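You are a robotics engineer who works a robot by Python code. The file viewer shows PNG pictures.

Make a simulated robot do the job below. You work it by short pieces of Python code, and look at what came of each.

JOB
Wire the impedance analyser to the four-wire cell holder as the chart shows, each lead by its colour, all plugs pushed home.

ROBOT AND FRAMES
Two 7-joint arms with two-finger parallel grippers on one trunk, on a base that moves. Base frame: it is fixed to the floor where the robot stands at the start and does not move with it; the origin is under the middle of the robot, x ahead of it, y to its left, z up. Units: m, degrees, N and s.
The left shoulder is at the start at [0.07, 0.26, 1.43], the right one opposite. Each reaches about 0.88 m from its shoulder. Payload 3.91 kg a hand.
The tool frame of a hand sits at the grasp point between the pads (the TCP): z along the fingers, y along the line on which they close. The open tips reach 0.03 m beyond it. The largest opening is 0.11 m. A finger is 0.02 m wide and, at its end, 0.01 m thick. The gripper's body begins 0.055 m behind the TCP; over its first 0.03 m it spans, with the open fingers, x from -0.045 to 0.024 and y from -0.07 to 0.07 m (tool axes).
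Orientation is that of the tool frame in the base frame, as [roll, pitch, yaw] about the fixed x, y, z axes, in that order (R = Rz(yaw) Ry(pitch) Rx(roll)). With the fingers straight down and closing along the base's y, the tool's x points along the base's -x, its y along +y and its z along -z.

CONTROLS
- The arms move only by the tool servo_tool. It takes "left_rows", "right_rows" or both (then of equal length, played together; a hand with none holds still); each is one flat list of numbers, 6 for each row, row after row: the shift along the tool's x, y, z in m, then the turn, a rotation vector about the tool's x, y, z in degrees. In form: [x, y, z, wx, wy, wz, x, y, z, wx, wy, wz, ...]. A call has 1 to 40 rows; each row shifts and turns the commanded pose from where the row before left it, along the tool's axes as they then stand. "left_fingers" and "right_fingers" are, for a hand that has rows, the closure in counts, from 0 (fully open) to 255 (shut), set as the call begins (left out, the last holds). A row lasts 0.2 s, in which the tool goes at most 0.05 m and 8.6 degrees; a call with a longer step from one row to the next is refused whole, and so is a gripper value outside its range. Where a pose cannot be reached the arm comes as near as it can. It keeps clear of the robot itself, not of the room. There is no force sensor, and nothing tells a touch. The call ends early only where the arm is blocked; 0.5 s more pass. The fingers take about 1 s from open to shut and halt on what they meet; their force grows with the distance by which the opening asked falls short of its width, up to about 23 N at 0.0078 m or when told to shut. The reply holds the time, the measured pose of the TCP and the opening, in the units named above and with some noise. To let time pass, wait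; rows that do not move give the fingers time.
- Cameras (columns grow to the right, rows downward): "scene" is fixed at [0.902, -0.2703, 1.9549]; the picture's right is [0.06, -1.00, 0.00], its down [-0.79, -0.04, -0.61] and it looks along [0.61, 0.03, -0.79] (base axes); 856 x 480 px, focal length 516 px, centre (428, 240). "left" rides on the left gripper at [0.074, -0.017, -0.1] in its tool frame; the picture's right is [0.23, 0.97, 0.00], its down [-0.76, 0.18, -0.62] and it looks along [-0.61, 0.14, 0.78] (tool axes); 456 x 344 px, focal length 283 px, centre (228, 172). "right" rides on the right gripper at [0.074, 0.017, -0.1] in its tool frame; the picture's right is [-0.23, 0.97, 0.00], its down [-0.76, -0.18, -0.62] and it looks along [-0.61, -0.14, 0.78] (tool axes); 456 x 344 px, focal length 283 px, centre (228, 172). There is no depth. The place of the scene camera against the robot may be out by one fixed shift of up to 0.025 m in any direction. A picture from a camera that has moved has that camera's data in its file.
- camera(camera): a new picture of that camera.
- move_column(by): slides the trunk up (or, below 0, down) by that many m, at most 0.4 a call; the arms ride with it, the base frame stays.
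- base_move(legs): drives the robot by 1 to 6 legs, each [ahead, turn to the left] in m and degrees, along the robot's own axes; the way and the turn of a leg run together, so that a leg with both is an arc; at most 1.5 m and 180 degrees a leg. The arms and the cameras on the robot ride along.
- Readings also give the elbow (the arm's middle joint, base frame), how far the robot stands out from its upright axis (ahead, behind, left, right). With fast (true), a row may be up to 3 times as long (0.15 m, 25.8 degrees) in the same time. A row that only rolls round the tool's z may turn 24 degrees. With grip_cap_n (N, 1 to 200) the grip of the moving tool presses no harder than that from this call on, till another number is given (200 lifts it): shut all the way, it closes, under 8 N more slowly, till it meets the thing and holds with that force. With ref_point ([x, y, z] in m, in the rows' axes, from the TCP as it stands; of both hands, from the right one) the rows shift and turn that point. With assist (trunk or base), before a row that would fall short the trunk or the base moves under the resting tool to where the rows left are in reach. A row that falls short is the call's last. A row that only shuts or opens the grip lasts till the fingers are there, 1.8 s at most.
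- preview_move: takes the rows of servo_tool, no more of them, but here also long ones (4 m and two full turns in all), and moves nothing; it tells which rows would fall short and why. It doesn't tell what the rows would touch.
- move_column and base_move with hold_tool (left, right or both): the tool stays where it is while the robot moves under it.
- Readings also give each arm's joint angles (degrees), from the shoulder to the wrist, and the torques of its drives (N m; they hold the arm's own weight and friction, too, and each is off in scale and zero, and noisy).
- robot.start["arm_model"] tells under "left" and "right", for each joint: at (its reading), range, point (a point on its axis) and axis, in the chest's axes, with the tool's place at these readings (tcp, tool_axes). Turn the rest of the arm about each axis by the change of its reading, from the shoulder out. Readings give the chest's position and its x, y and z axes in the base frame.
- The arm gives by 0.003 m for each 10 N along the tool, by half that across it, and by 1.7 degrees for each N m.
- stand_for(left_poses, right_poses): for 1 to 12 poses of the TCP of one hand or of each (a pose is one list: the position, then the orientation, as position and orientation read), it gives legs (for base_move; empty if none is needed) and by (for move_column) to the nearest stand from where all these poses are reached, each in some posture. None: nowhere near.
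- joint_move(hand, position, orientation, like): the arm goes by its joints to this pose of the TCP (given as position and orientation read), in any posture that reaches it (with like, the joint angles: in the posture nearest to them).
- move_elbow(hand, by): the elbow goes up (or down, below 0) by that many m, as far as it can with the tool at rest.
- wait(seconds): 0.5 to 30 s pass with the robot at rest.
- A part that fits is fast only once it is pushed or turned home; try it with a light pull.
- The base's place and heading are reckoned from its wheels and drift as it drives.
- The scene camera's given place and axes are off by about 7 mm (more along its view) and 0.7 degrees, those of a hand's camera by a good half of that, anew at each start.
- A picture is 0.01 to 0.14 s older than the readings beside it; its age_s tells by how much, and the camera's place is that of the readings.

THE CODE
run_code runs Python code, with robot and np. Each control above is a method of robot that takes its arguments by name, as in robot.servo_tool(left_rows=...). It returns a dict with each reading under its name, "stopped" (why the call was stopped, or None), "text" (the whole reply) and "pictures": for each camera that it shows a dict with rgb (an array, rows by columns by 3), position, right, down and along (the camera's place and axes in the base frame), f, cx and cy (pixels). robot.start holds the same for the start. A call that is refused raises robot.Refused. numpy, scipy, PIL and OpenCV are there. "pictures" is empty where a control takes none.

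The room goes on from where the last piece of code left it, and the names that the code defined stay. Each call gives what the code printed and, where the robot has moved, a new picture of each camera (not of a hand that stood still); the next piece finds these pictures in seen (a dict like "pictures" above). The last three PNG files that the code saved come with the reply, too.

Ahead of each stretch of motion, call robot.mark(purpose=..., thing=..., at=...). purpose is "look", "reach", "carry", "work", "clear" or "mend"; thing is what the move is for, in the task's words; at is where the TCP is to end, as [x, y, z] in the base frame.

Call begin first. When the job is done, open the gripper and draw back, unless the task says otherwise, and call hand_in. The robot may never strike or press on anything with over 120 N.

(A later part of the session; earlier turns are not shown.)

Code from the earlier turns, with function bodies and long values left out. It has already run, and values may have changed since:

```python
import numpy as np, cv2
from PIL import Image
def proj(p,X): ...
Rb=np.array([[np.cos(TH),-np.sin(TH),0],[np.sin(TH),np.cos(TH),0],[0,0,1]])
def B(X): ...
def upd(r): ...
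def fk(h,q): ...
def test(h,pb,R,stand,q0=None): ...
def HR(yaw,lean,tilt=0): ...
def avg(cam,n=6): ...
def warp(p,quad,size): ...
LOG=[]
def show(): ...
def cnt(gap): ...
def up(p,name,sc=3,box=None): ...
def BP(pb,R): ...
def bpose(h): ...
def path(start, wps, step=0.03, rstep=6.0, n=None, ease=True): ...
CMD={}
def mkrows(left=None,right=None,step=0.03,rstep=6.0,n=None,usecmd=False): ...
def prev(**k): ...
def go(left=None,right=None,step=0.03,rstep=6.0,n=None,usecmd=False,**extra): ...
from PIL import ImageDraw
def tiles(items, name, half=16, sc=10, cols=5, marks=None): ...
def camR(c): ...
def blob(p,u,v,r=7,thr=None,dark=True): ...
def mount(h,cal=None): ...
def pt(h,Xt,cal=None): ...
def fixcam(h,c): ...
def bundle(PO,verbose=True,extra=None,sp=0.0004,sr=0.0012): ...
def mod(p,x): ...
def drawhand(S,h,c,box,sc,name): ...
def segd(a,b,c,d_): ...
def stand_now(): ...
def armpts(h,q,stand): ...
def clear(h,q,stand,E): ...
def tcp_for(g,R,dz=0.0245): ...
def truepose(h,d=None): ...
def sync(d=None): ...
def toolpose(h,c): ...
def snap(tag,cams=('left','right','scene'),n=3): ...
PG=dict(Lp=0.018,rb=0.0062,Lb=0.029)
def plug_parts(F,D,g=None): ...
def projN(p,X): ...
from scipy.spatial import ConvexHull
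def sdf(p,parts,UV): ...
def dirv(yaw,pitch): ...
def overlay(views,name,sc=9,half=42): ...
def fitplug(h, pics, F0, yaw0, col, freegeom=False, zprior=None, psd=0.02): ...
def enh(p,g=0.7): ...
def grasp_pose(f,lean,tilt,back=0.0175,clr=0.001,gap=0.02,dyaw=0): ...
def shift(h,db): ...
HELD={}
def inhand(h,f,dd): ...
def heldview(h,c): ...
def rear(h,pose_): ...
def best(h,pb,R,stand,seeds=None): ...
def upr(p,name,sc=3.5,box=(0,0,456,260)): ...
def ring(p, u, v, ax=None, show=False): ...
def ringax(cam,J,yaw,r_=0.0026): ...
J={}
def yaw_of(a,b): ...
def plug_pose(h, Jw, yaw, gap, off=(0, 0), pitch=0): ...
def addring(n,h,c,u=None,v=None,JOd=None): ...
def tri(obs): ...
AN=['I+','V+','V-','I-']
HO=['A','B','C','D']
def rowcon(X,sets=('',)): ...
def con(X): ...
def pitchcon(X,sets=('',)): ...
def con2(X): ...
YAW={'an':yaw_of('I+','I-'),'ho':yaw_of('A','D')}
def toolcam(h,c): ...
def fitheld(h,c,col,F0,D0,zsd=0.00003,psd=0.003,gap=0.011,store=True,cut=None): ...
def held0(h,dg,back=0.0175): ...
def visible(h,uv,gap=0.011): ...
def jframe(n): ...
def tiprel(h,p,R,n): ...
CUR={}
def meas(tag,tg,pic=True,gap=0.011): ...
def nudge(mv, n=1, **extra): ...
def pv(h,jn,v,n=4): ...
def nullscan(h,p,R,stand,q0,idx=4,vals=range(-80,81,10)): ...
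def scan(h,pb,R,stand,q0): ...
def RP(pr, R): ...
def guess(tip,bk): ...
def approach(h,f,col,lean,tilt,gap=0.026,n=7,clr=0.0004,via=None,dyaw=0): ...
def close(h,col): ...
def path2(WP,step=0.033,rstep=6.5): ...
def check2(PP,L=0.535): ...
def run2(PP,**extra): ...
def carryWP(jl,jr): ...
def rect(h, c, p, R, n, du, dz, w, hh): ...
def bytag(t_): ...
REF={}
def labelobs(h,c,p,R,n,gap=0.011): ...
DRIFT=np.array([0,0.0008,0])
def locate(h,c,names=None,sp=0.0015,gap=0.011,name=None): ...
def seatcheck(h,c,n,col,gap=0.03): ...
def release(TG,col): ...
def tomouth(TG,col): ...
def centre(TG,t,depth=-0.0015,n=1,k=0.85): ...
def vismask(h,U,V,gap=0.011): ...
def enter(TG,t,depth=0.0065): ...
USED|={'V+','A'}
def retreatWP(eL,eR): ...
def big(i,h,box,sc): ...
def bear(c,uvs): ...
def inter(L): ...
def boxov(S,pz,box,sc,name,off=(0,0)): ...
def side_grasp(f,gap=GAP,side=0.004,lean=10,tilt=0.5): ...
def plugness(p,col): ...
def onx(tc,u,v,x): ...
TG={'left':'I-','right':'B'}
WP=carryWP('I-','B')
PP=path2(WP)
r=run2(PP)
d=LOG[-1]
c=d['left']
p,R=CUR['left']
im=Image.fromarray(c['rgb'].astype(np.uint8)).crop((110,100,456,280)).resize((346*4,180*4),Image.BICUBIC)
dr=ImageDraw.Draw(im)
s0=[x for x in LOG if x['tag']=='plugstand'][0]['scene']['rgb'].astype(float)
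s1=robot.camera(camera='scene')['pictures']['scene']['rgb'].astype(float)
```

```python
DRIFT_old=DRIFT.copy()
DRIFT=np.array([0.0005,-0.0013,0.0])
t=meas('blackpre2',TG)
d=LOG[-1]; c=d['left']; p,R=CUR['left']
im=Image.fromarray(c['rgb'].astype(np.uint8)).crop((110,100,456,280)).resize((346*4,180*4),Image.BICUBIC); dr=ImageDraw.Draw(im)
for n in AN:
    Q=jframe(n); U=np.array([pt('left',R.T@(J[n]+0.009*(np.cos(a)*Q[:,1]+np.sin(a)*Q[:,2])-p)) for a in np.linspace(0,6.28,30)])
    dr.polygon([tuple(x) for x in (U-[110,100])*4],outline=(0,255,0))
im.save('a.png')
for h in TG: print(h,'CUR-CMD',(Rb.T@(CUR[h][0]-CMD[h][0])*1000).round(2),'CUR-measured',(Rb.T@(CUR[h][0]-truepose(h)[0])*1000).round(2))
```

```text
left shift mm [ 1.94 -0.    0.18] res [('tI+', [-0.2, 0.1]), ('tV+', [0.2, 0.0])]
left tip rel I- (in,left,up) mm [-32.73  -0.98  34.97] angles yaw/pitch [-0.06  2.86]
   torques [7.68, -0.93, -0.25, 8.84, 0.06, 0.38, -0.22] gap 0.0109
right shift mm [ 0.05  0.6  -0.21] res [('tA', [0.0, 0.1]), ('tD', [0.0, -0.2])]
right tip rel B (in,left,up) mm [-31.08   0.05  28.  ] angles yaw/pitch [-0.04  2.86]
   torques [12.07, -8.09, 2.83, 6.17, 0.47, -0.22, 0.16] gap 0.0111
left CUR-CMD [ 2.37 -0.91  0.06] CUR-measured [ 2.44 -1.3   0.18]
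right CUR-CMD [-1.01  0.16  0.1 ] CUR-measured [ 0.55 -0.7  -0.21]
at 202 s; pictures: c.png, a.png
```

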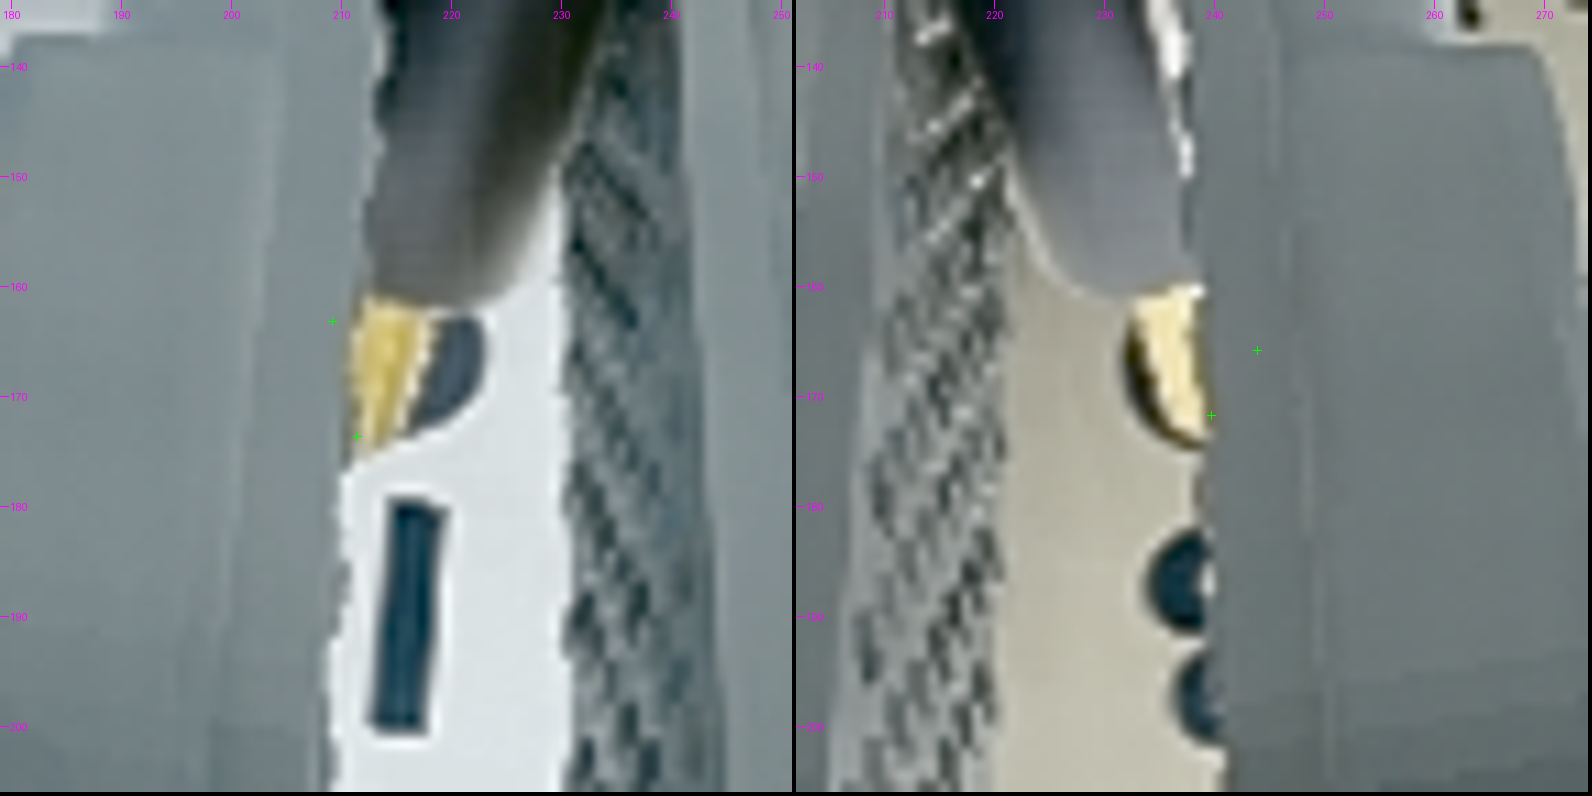

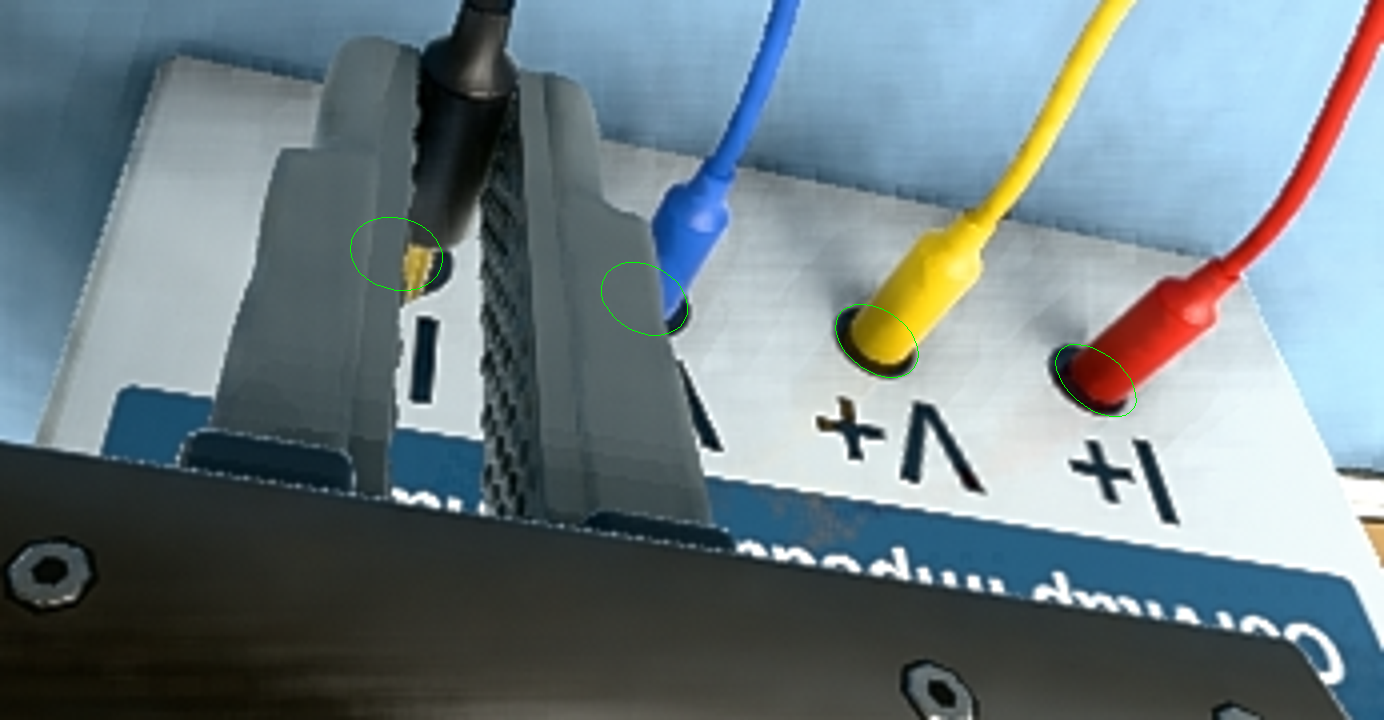

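```python
def ringov(c,p,R,h='left',names=AN,rr=0.009,sc=8,half=20):
    T=[]
    for n in names:
        Q=jframe(n); cpx=pt(h,R.T@(J[n]-p)); u0,v0=int(cpx[0])-half,int(cpx[1])-half+8
        im=Image.fromarray(c['rgb'].astype(np.uint8)).crop((u0,v0,u0+2*half,v0+2*half+12)).resize((2*half*sc,(2*half+12)*sc),Image.BICUBIC); dr=ImageDraw.Draw(im)
        for dep,cl in ((0,(0,255,0)),(0.003,(255,0,255))):
            U=np.array([pt(h,R.T@(J[n]+dep*Q[:,0]+rr*(np.cos(a)*Q[:,1]+np.sin(a)*Q[:,2])-p)) for a in np.linspace(0,6.28,30)])
            dr.polygon([tuple(x) for x in (U-[u0,v0])*sc],outline=cl)
        T.append(np.array(im))
    return np.hstack(T[::-1])
rows=[]
Dn=DRIFT.copy(); U_=set(USED)
for tag,us in (('bluepre',{'I+'}),('yelpre',{'I+','V-'})):
    l=[x for x in LOG if x['tag']==tag][0]; DRIFT=DRIFT_old; USED=us
    p_,R_,ob=locate('left',l['left'],names=AN); rows.append(ringov(l['left'],p_,R_))
DRIFT=Dn; USED=U_
rows.append(ringov(d['left'],*CUR['left']))
Image.fromarray(np.vstack(rows)).save('a.png')
print([(n,B(J[n]).round(4)) for n in AN]); print({n:B(REF[n][2]).round(3) for n in AN})
```

```text
left shift mm [ 0.35 -0.81  0.43] res [('tI+', [0.1, 0.1]), ('oI-', [-0.0, 0.0]), ('tI-', [-0.0, -0.0])]
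left shift mm [-0.36 -0.19 -0.05] res [('tV-', [0.1, -0.1]), ('oI-', [-0.0, 0.0]), ('tI-', [-0.0, -0.1])]
[('I+', array([ 0.212 , -0.3401,  0.8044])), ('V+', array([ 0.2141, -0.39  ,  0.8044])), ('V-', array([ 0.2162, -0.44  ,  0.8044])), ('I-', array([ 0.2183, -0.4899,  0.8044]))]
{'I+': array([ 0.117, -0.464,  0.958]), 'V+': array([ 0.191, -0.341,  0.83 ]), 'V-': array([ 0.145, -0.341,  0.864]), 'I-': array([ 0.137, -0.443,  0.862])}
at 202 s; pictures: a.png
```

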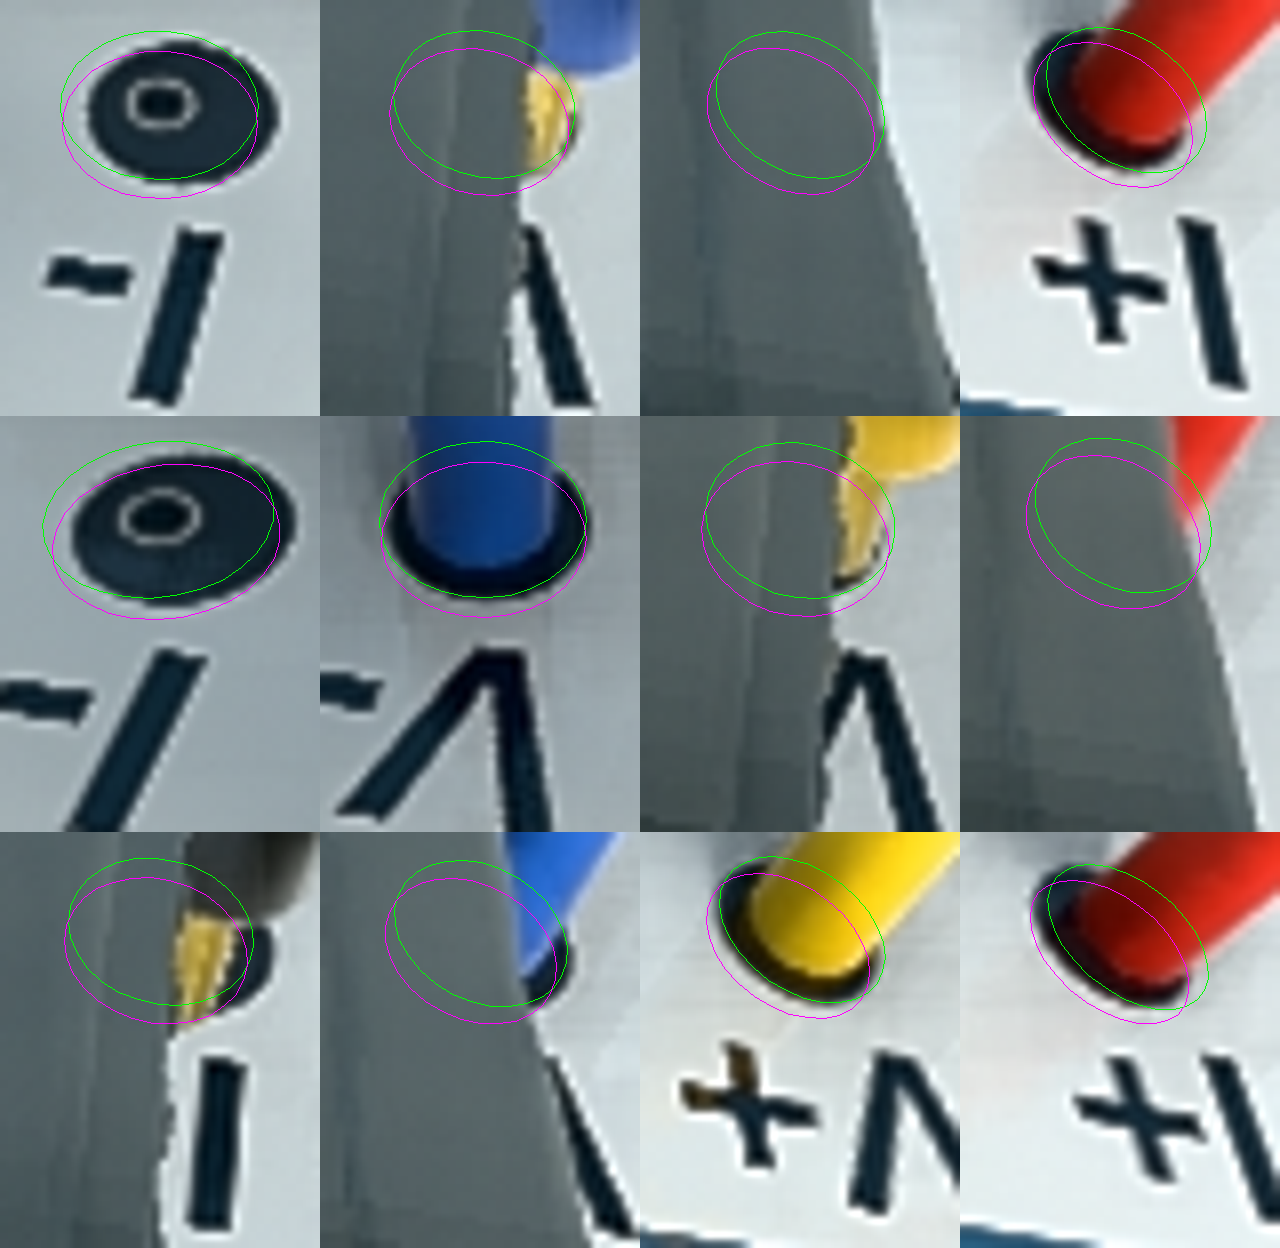

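```python
DR={h:Rb.T@(CUR[h][0]-truepose(h)[0])*[1,1,0] for h in TG}; print(DR)
_locate=locate
def locate(h,c,**k):
    global DRIFT
    DRIFT=DR[h]; return _locate(h,c,**k)
for h in TG: CMD[h]=(CMD[h][0]+Rb@DR[h],CMD[h][1])
t=tomouth(TG,'black')
d=LOG[-1]
Image.fromarray(np.vstack([ringov(d['left']['' ] if False else d['left'],*CUR['left']),ringov(d['right'],*CUR['right'],h='right',names=HO)])).save('a.png')
```

```text
{'left': array([ 0.0024, -0.0013,  0.    ]), 'right': array([ 0.0006, -0.0007, -0.    ])}
every row is in reach
left err mm [-0.4 -0.2  0.5] deg [ 0.2 -0.2 -0.2]
right err mm [1.3 1.2 0.1] deg [ 0.1 -0.5  0.1]
left shift mm [ 0.42 -0.55 -0.16] res [('tI+', [-0.1, 0.2]), ('tV+', [0.1, -0.2])]
left tip rel I- (in,left,up) mm [-0.8  -1.52  0.38] angles yaw/pitch [0.08 0.17]
   torques [9.92, -0.62, -1.34, 8.99, 0.15, 0.36, -0.22] gap 0.0109
right shift mm [ 0.01 -1.05 -0.34] res [('tA', [-0.1, 0.1]), ('tD', [0.0, -0.1])]
right tip rel B (in,left,up) mm [-0.95 -1.37  0.55] angles yaw/pitch [-0.17  0.54]
   torques [13.76, -8.04, 2.48, 6.21, 0.45, -0.31, 0.17] gap 0.0111
at 203 s; pictures: scene, right, left, c.png, a.png
```

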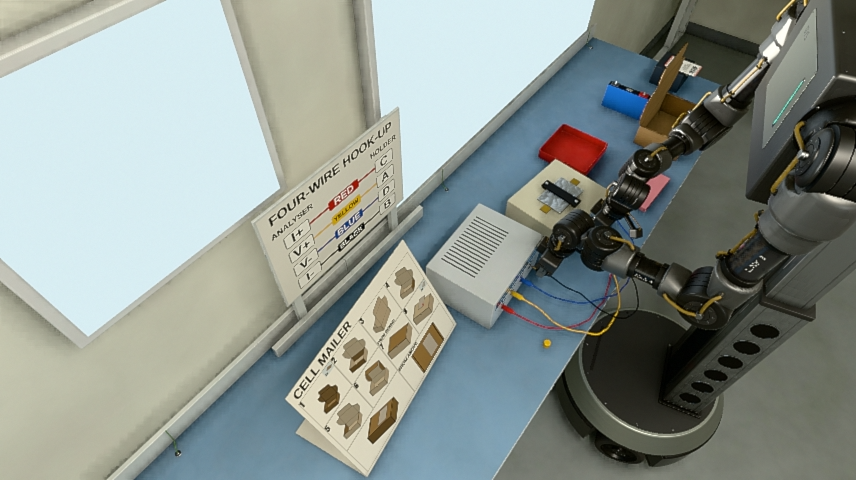

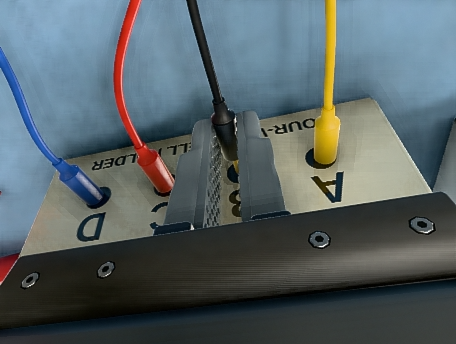

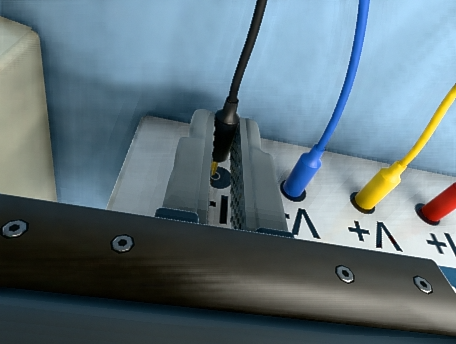

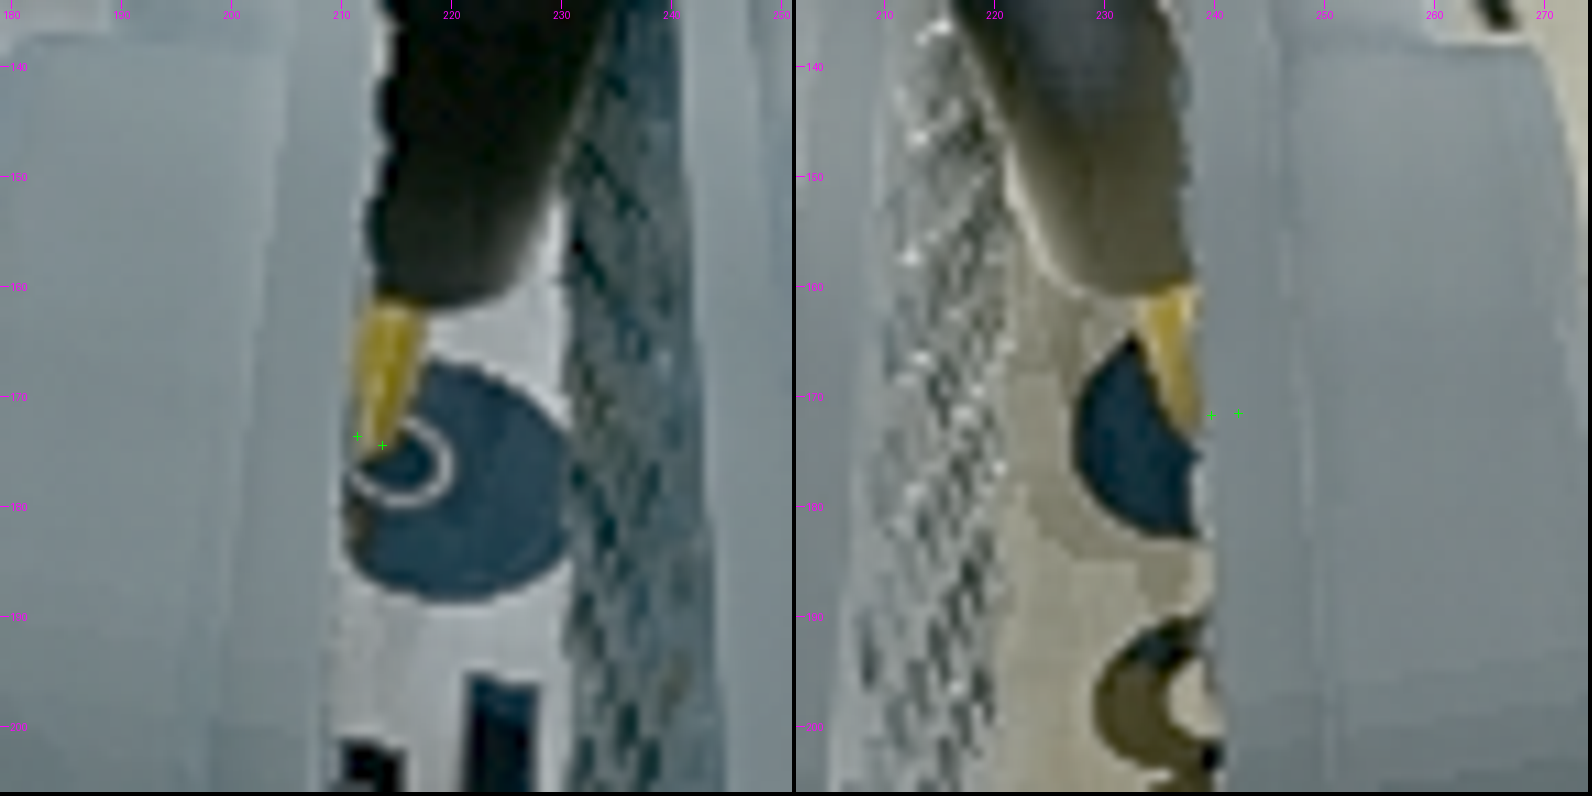

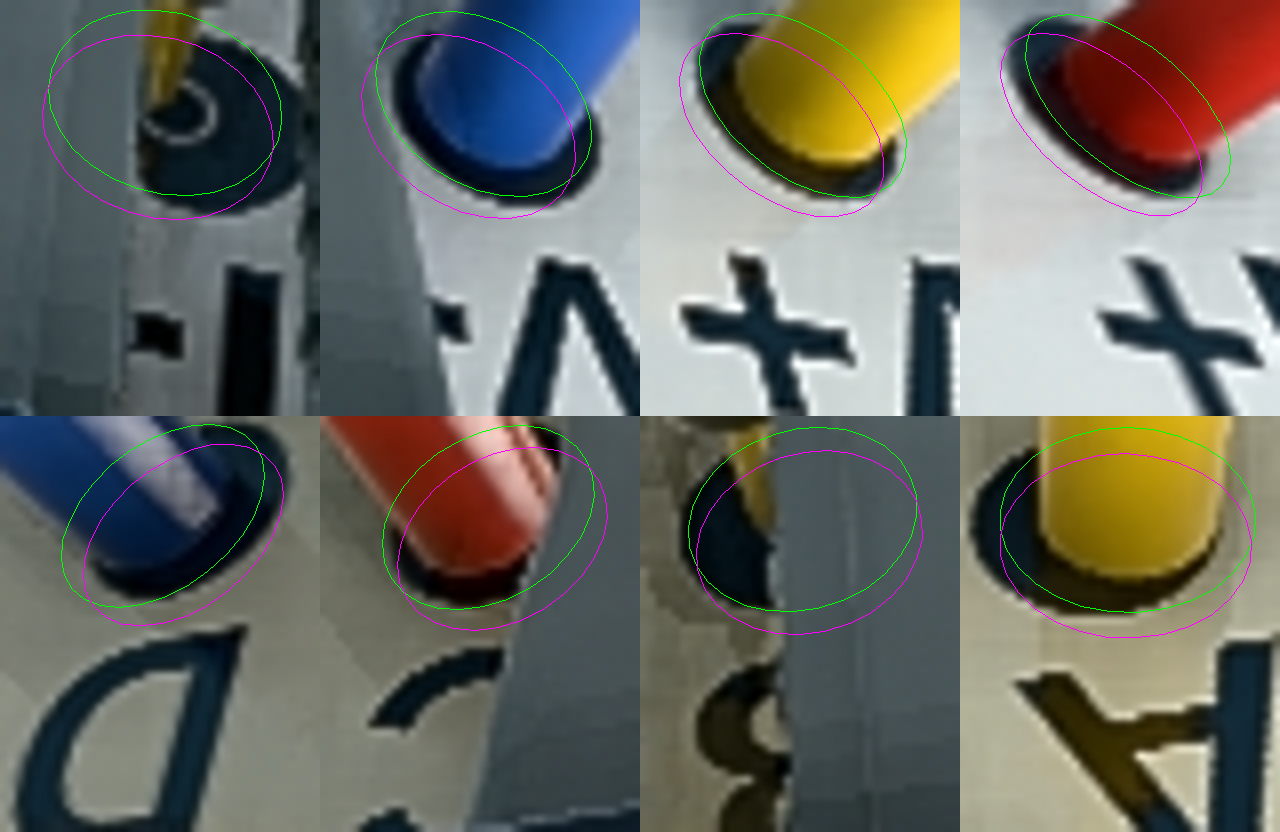

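```python
from scipy.ndimage import map_coordinates
from scipy.optimize import minimize
c=d['left']; p,R=CUR['left']; t_,Rm=mount('left'); Rc=R@Rm; cam=dict(c); cam.update(position=p+R@t_,right=Rc[:,0],down=Rc[:,1],along=Rc[:,2])
ax=ringax(cam,J['I-'],YAW['an']); uv0=proj(cam,J['I-']); print('pred',uv0,ax)
g=c['rgb'].astype(float).mean(2); tt=np.linspace(0,2*np.pi,60,endpoint=False); C=np.c_[np.cos(tt),np.sin(tt)]@ax.T
keep=(C[:,0]>-3)&~((C[:,0]<1.5)&(C[:,1]<0.5))
def sc_(x):
    a=x+C[keep]; b=x+0.5*C[keep]; e=x+1.45*C[keep]
    f_=lambda a: map_coordinates(g,[a[:,1]-.5,a[:,0]-.5],order=3).mean()
    return -(f_(a)-0.5*f_(b)-0.5*f_(e))
o=minimize(sc_,[215.2,176],method='Nelder-Mead'); print('ring',o.x)
tipuv=pt('left',HELD['left'][0]+HELD['left'][1]*PG['Lp']); print('tip',tipuv)
Q=jframe('I-'); Jac=np.array([(proj(cam,J['I-']+Q[:,i]*1e-3)-uv0) for i in range(3)]).T; print(Jac)
Sg=np.diag(np.array([0.8,1.0,0.25])**2); dl=Sg@Jac.T@np.linalg.solve(Jac@Sg@Jac.T+np.eye(2)*0.2**2,o.x-uv0); print('jack correction in,left,up mm',dl)
im=Image.fromarray(np.clip(enh(c,0.6)['rgb'] if isinstance(enh(c,0.6),dict) else enh(c,0.6),0,255).astype(np.uint8)).crop((200,150,240,190)).resize((960,960),Image.BICUBIC); dr=ImageDraw.Draw(im)
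dr.polygon([tuple(x) for x in (o.x+C-[200,150])*24],outline=(255,0,255))
for X in plug_parts(*HELD['left']):
    U=projN(toolcam('left',c),X); dr.polygon([tuple(x) for x in (U[ConvexHull(U).vertices]-[200,150])*24],outline=(0,255,0))
im.save('a.png')
```

```text
pred [213.7826 174.4976] [[ 4.1964 -0.3392]
 [ 0.7664  3.2922]]
ring [215.374  176.0514]
tip [211.5114 173.7004]
[[-0.3063  1.6161 -0.1297]
 [ 1.026   0.2952  1.2585]]
jack correction in,left,up mm [0.9662 1.1671 0.1224]
at 203 s; pictures: a.png
```

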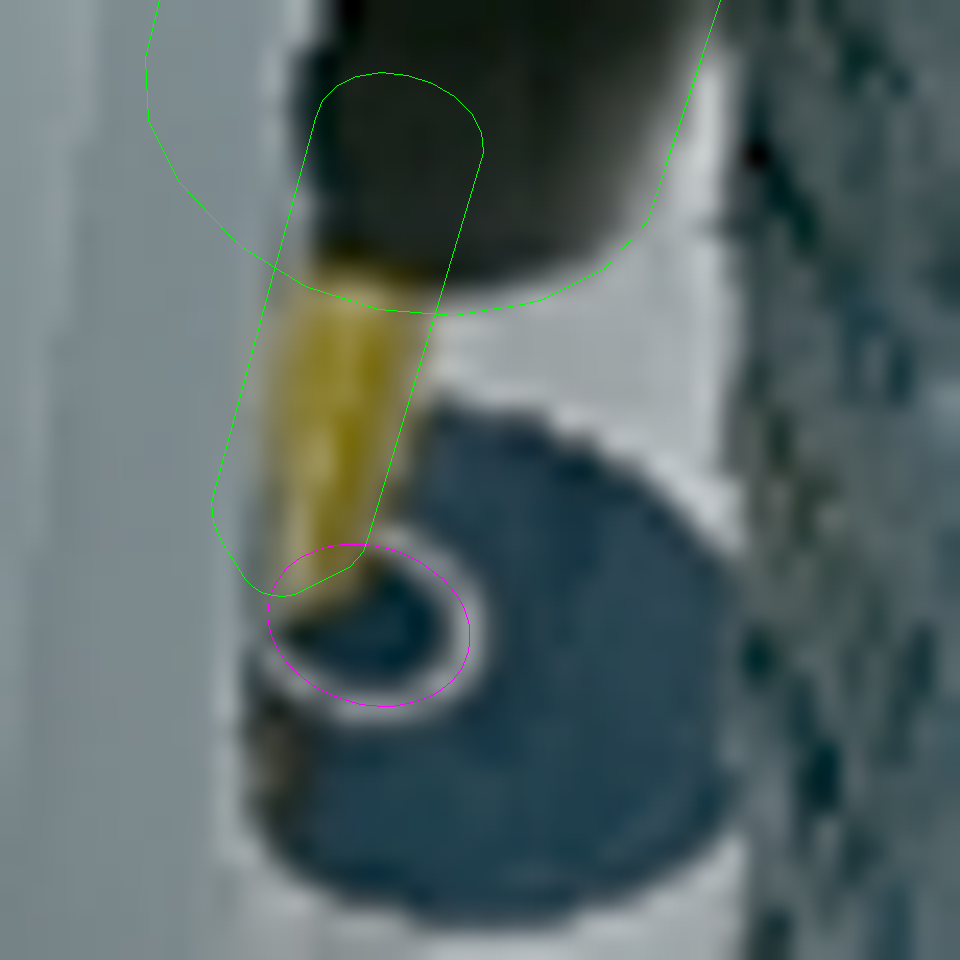

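```python
J_old=dict(J); J['I-']=J['I-']+Q@np.array([0.0006,0.0009,0.0001])
t['left']=tiprel('left',*CUR['left'],'I-')
robot.mark(purpose='work',thing='black lead plugs into jacks I- and B',at=[float(v) for v in plug_pose('left',J['I-'],YAW['an'],-0.016)[0]])
centre(TG,t,depth=-0.0012,k=0.9)
t=meas('black3',TG)
```

```text
left tip rel I- (in,left,up) mm [-1.4  -2.42  0.28] angles yaw/pitch [0.08 0.17]
left shift mm [-0.11 -0.61 -0.47] res [('tI+', [-0.2, 0.1]), ('tV+', [0.1, -0.1])]
left tip rel I- (in,left,up) mm [-2.15  0.    0.06] angles yaw/pitch [0.06 0.19]
   torques [9.53, -1.08, -0.61, 9.22, -0.01, 0.42, -0.33] gap 0.0109
right shift mm [-0.24 -0.56 -0.22] res [('tA', [-0.0, 0.0]), ('tD', [0.0, -0.1])]
right tip rel B (in,left,up) mm [-2.33 -0.44  0.67] angles yaw/pitch [-0.18  0.57]
   torques [12.94, -8.49, 3.03, 5.54, 0.33, -0.22, 0.1] gap 0.0111
at 204 s; pictures: scene, c.png
```

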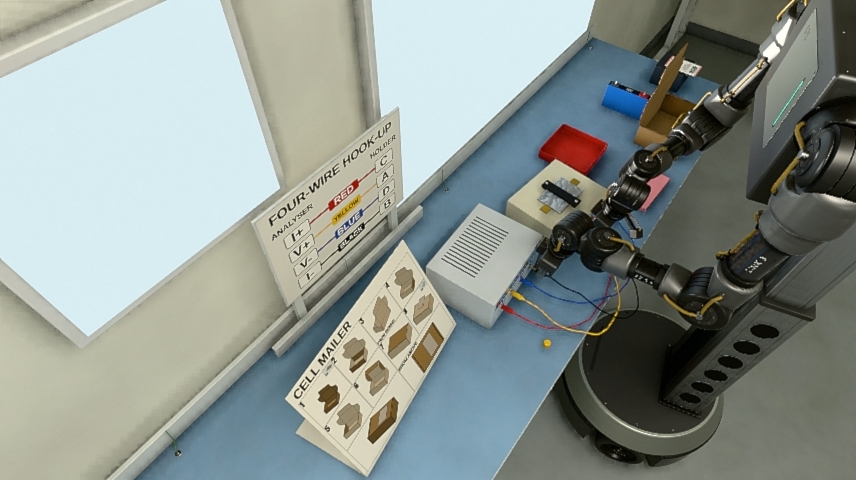

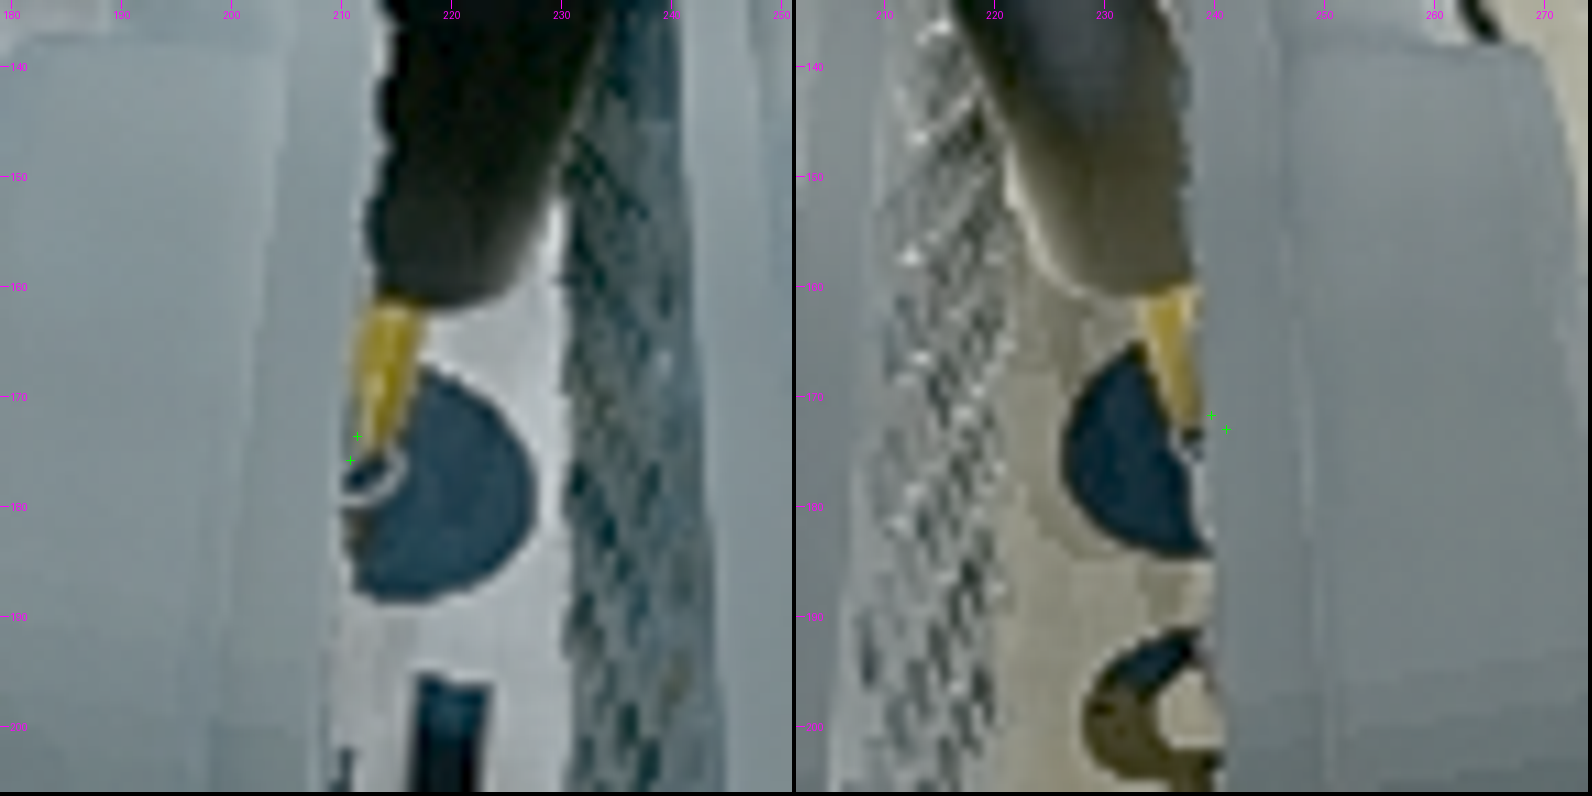

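```python
t['right']=t['right']+np.array([0,0.0002,0])
r=enter(TG,t); print(r['stopped'])
t=meas('black4',TG)
```

```text
None
left shift mm [-0.98 -1.16  0.15] res [('tI+', [-0.0, 0.2]), ('tV+', [0.2, 0.1]), ('tV-', [-0.2, -0.2])]
left tip rel I- (in,left,up) mm [ 3.15 -0.41 -0.32] angles yaw/pitch [-0.24 -0.25]
   torques [13.08, -1.48, -0.23, 10.13, 0.4, 0.79, -0.2] gap 0.0109
right shift mm [-0.13 -0.25 -0.11] res [('tA', [0.0, 0.1]), ('tC', [-0.1, -0.2]), ('tD', [0.1, -0.0])]
right tip rel B (in,left,up) mm [ 5.45  0.16 -0.48] angles yaw/pitch [-0.06  0.35]
   torques [15.68, -7.12, 4.05, 5.42, 0.57, -0.58, 0.1] gap 0.0111
at 205 s; pictures: scene, right, left, c.png
```

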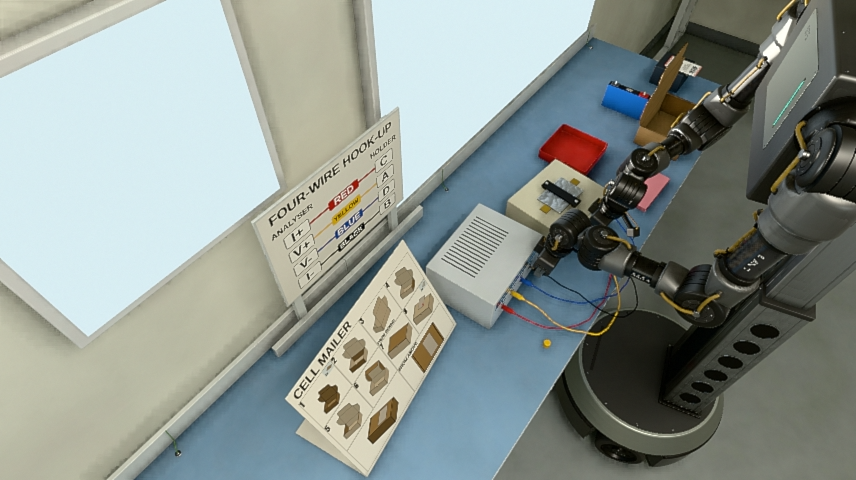

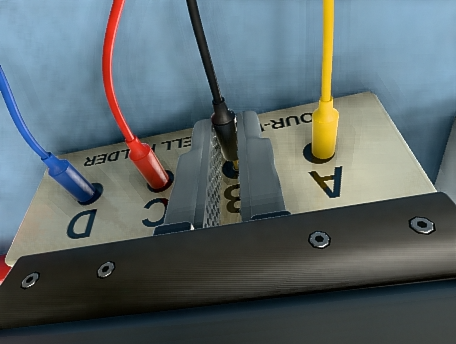

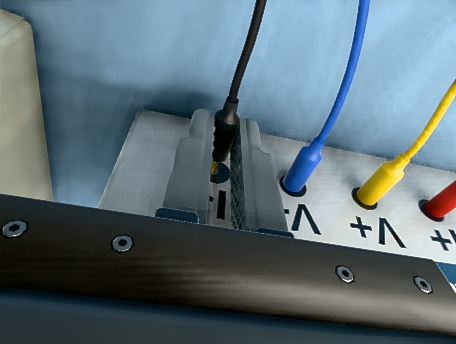

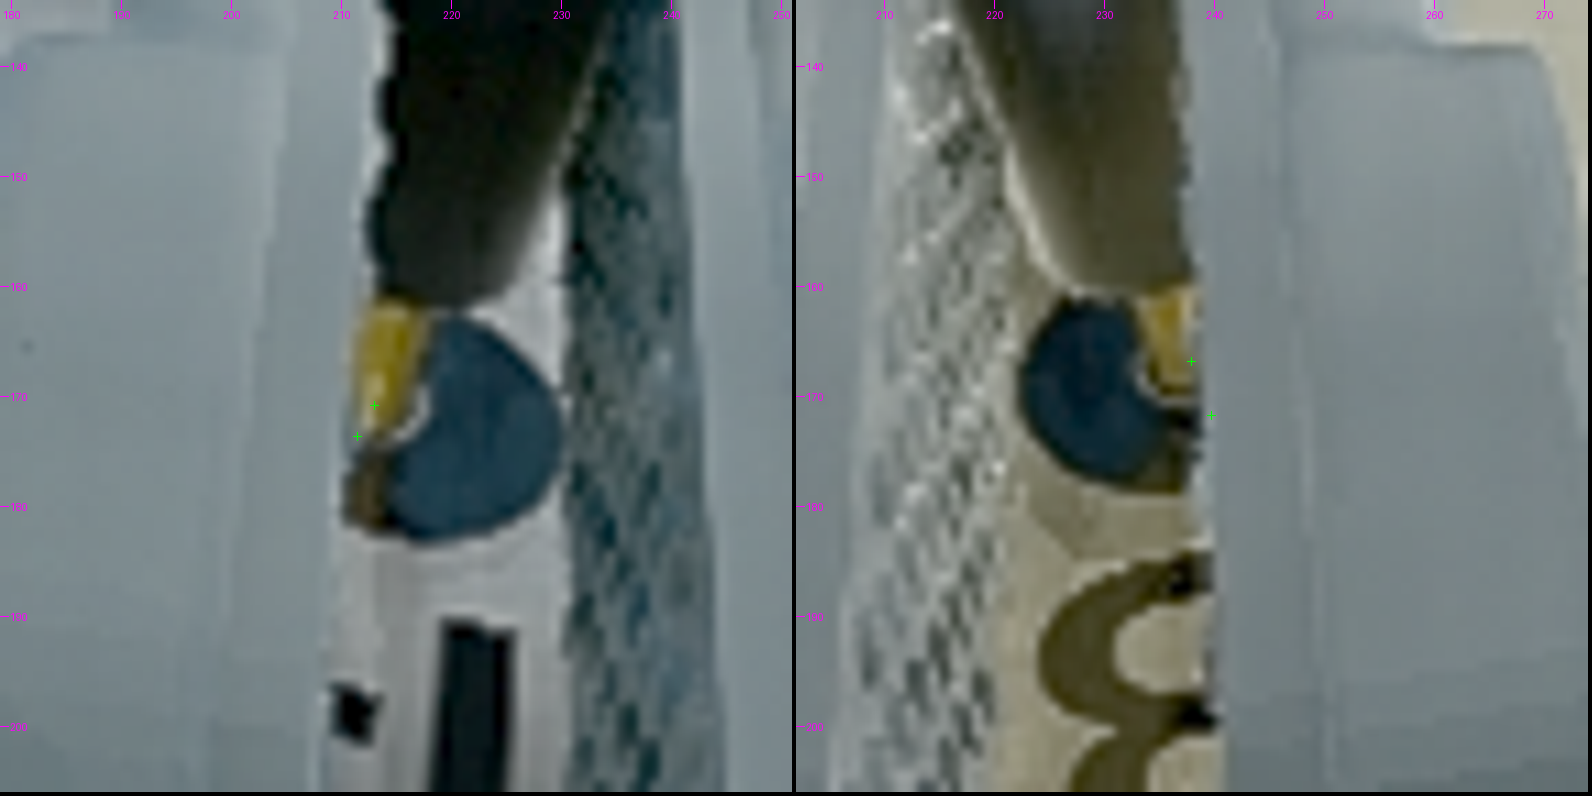

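```python
T=[]
for tag in ('blue3','blue4','blue5','yel3','yel4','yel5','black3','black4'):
    l=[x for x in LOG if x['tag']==tag][0]
    if 'left' not in l: continue
    e=enh(l['left'],0.6); e=e['rgb'] if isinstance(e,dict) else e
    im=Image.fromarray(np.clip(e,0,255).astype(np.uint8)).crop((202,152,234,192)).resize((384,480),Image.BICUBIC); ImageDraw.Draw(im).text((4,4),tag,fill=(255,255,0)); T.append(np.array(im))
    print(tag,l['st']['left_joint torques'],B(l['left_pose'][0]).round(4))
while len(T)%4: T.append(T[0]*0)
Image.fromarray(np.vstack([np.hstack(T[i:i+4]) for i in range(0,len(T),4)])).save('a.png')
```

```text
blue3 [9.81, 0.78, -1.73, 9.09, 0.2, 0.38, -0.17] [ 0.1737 -0.4411  0.8311]
blue4 [11.32, -0.17, -2.22, 9.57, 0.05, 0.7, -0.16] [ 0.1804 -0.4421  0.8313]
blue5 [16.6, -0.58, -0.71, 10.13, 0.3, 1.95, -0.29] [ 0.1927 -0.4406  0.8293]
yel3 [10.01, 0.66, -1.73, 8.85, 0.04, 0.33, -0.25] [ 0.1744 -0.3917  0.8309]
yel4 [12.53, 0.35, -2.99, 9.76, 0.07, 0.53, -0.2] [ 0.1807 -0.3932  0.8301]
yel5 [21.08, -1.47, -4.21, 13.03, -0.35, 3.02, -0.16] [ 0.1928 -0.3915  0.8303]
black3 [9.53, -1.08, -0.61, 9.22, -0.01, 0.42, -0.33] [ 0.1765 -0.489   0.8306]
black4 [13.08, -1.48, -0.23, 10.13, 0.4, 0.79, -0.2] [ 0.1833 -0.4882  0.8303]
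at 205 s; pictures: a.png
```

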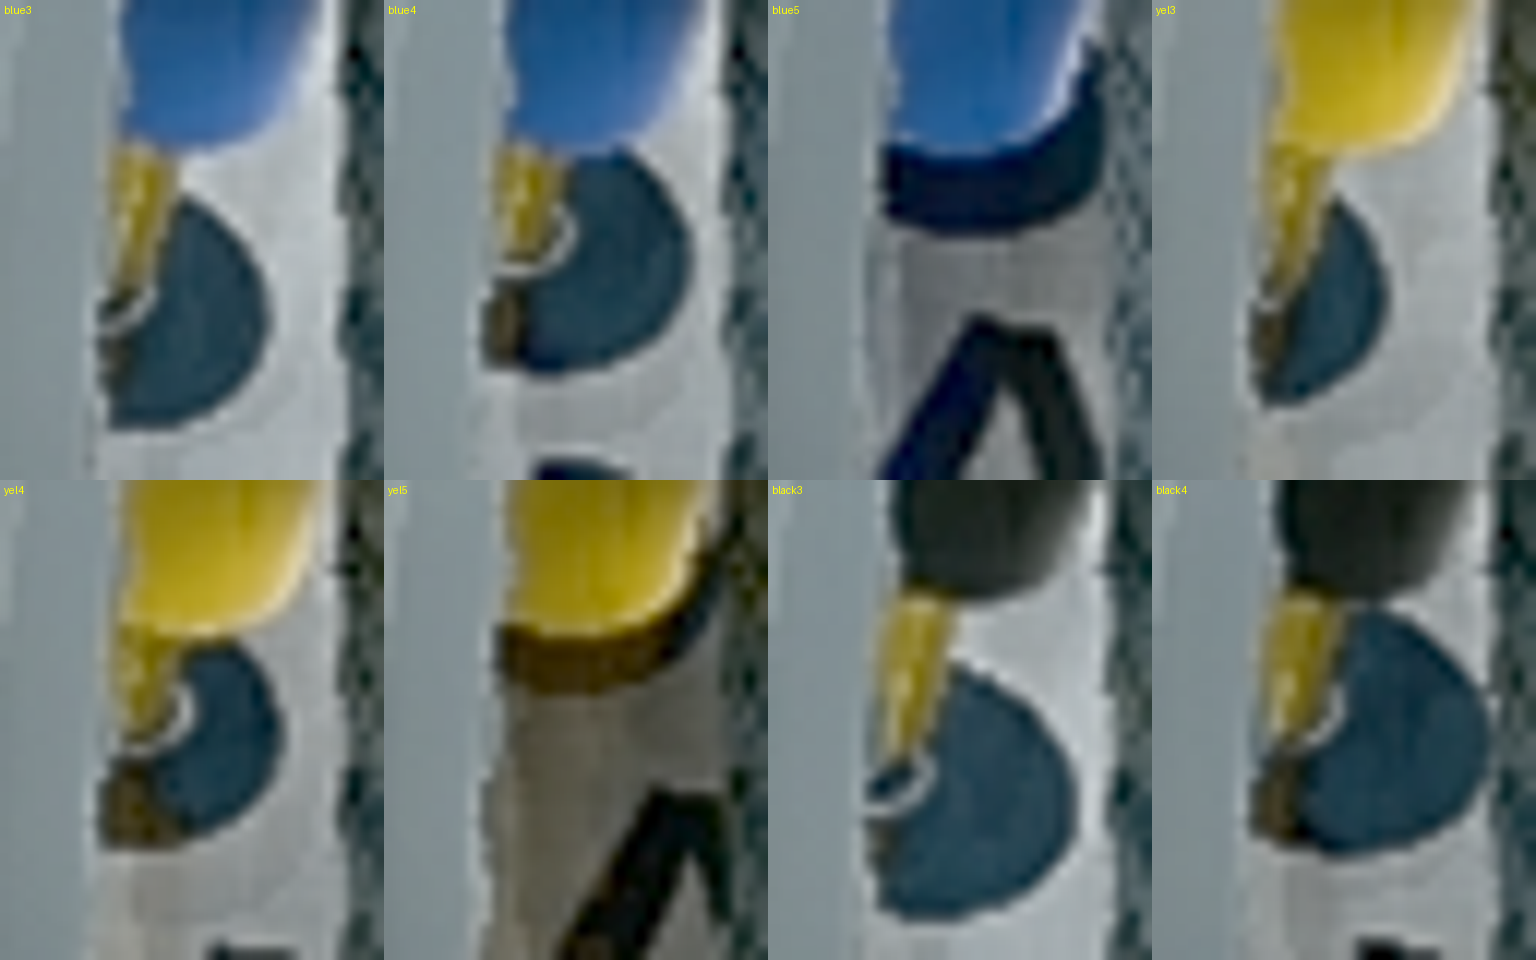

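```python
t0={h:t[h].copy() for h in TG}
r=nudge({'left':('I-',[0.006,0.0003,0]),'right':('B',[0.005,0,0])},n=2)
t=meas('black5',TG)
if all(t[h][0]-t0[h][0]>0.003 for h in TG):
    r=nudge({'left':('I-',[0.012,0,0]),'right':('B',[0.0118,0,0])},n=4); print(r['stopped'])
    t=meas('black6',TG)
```

```text
left shift mm [-0.4  -0.31  0.23] res [('tV+', [0.1, 0.2]), ('tV-', [-0.1, -0.1])]
left tip rel I- (in,left,up) mm [ 8.43 -0.5  -0.29] angles yaw/pitch [-0.28 -0.45]
   torques [15.66, -1.18, 0.51, 11.4, 0.56, 1.02, -0.12] gap 0.0109
right shift mm [-1.18  0.16 -0.23] res [('tA', [0.1, 0.1]), ('tC', [-0.2, -0.2]), ('tD', [0.1, -0.0])]
right tip rel B (in,left,up) mm [ 9.82  0.11 -0.4 ] angles yaw/pitch [-0.04  0.31]
   torques [15.84, -5.82, 3.98, 5.35, 0.58, -0.63, 0.12] gap 0.0111
None
left shift mm [-0.66  0.54  0.44] res [('tV+', [0.2, 0.3]), ('tV-', [-0.1, -0.2])]
left tip rel I- (in,left,up) mm [16.47 -0.39 -0.51] angles yaw/pitch [-0.13 -0.7 ]
   torques [19.16, -1.58, -0.79, 12.56, 0.71, 2.56, -0.11] gap 0.0109
right shift mm [-1.56 -0.27  0.04] res [('tA', [0.1, 0.2]), ('tC', [-0.3, -0.1]), ('tD', [0.2, -0.0])]
right tip rel B (in,left,up) mm [16.67  0.08 -0.44] angles yaw/pitch [0.08 0.06]
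   torques [22.86, -4.26, 5.92, 5.74, 1.23, -1.09, 0.09] gap 0.0111
at 207 s; pictures: scene, right, left, c.png
```

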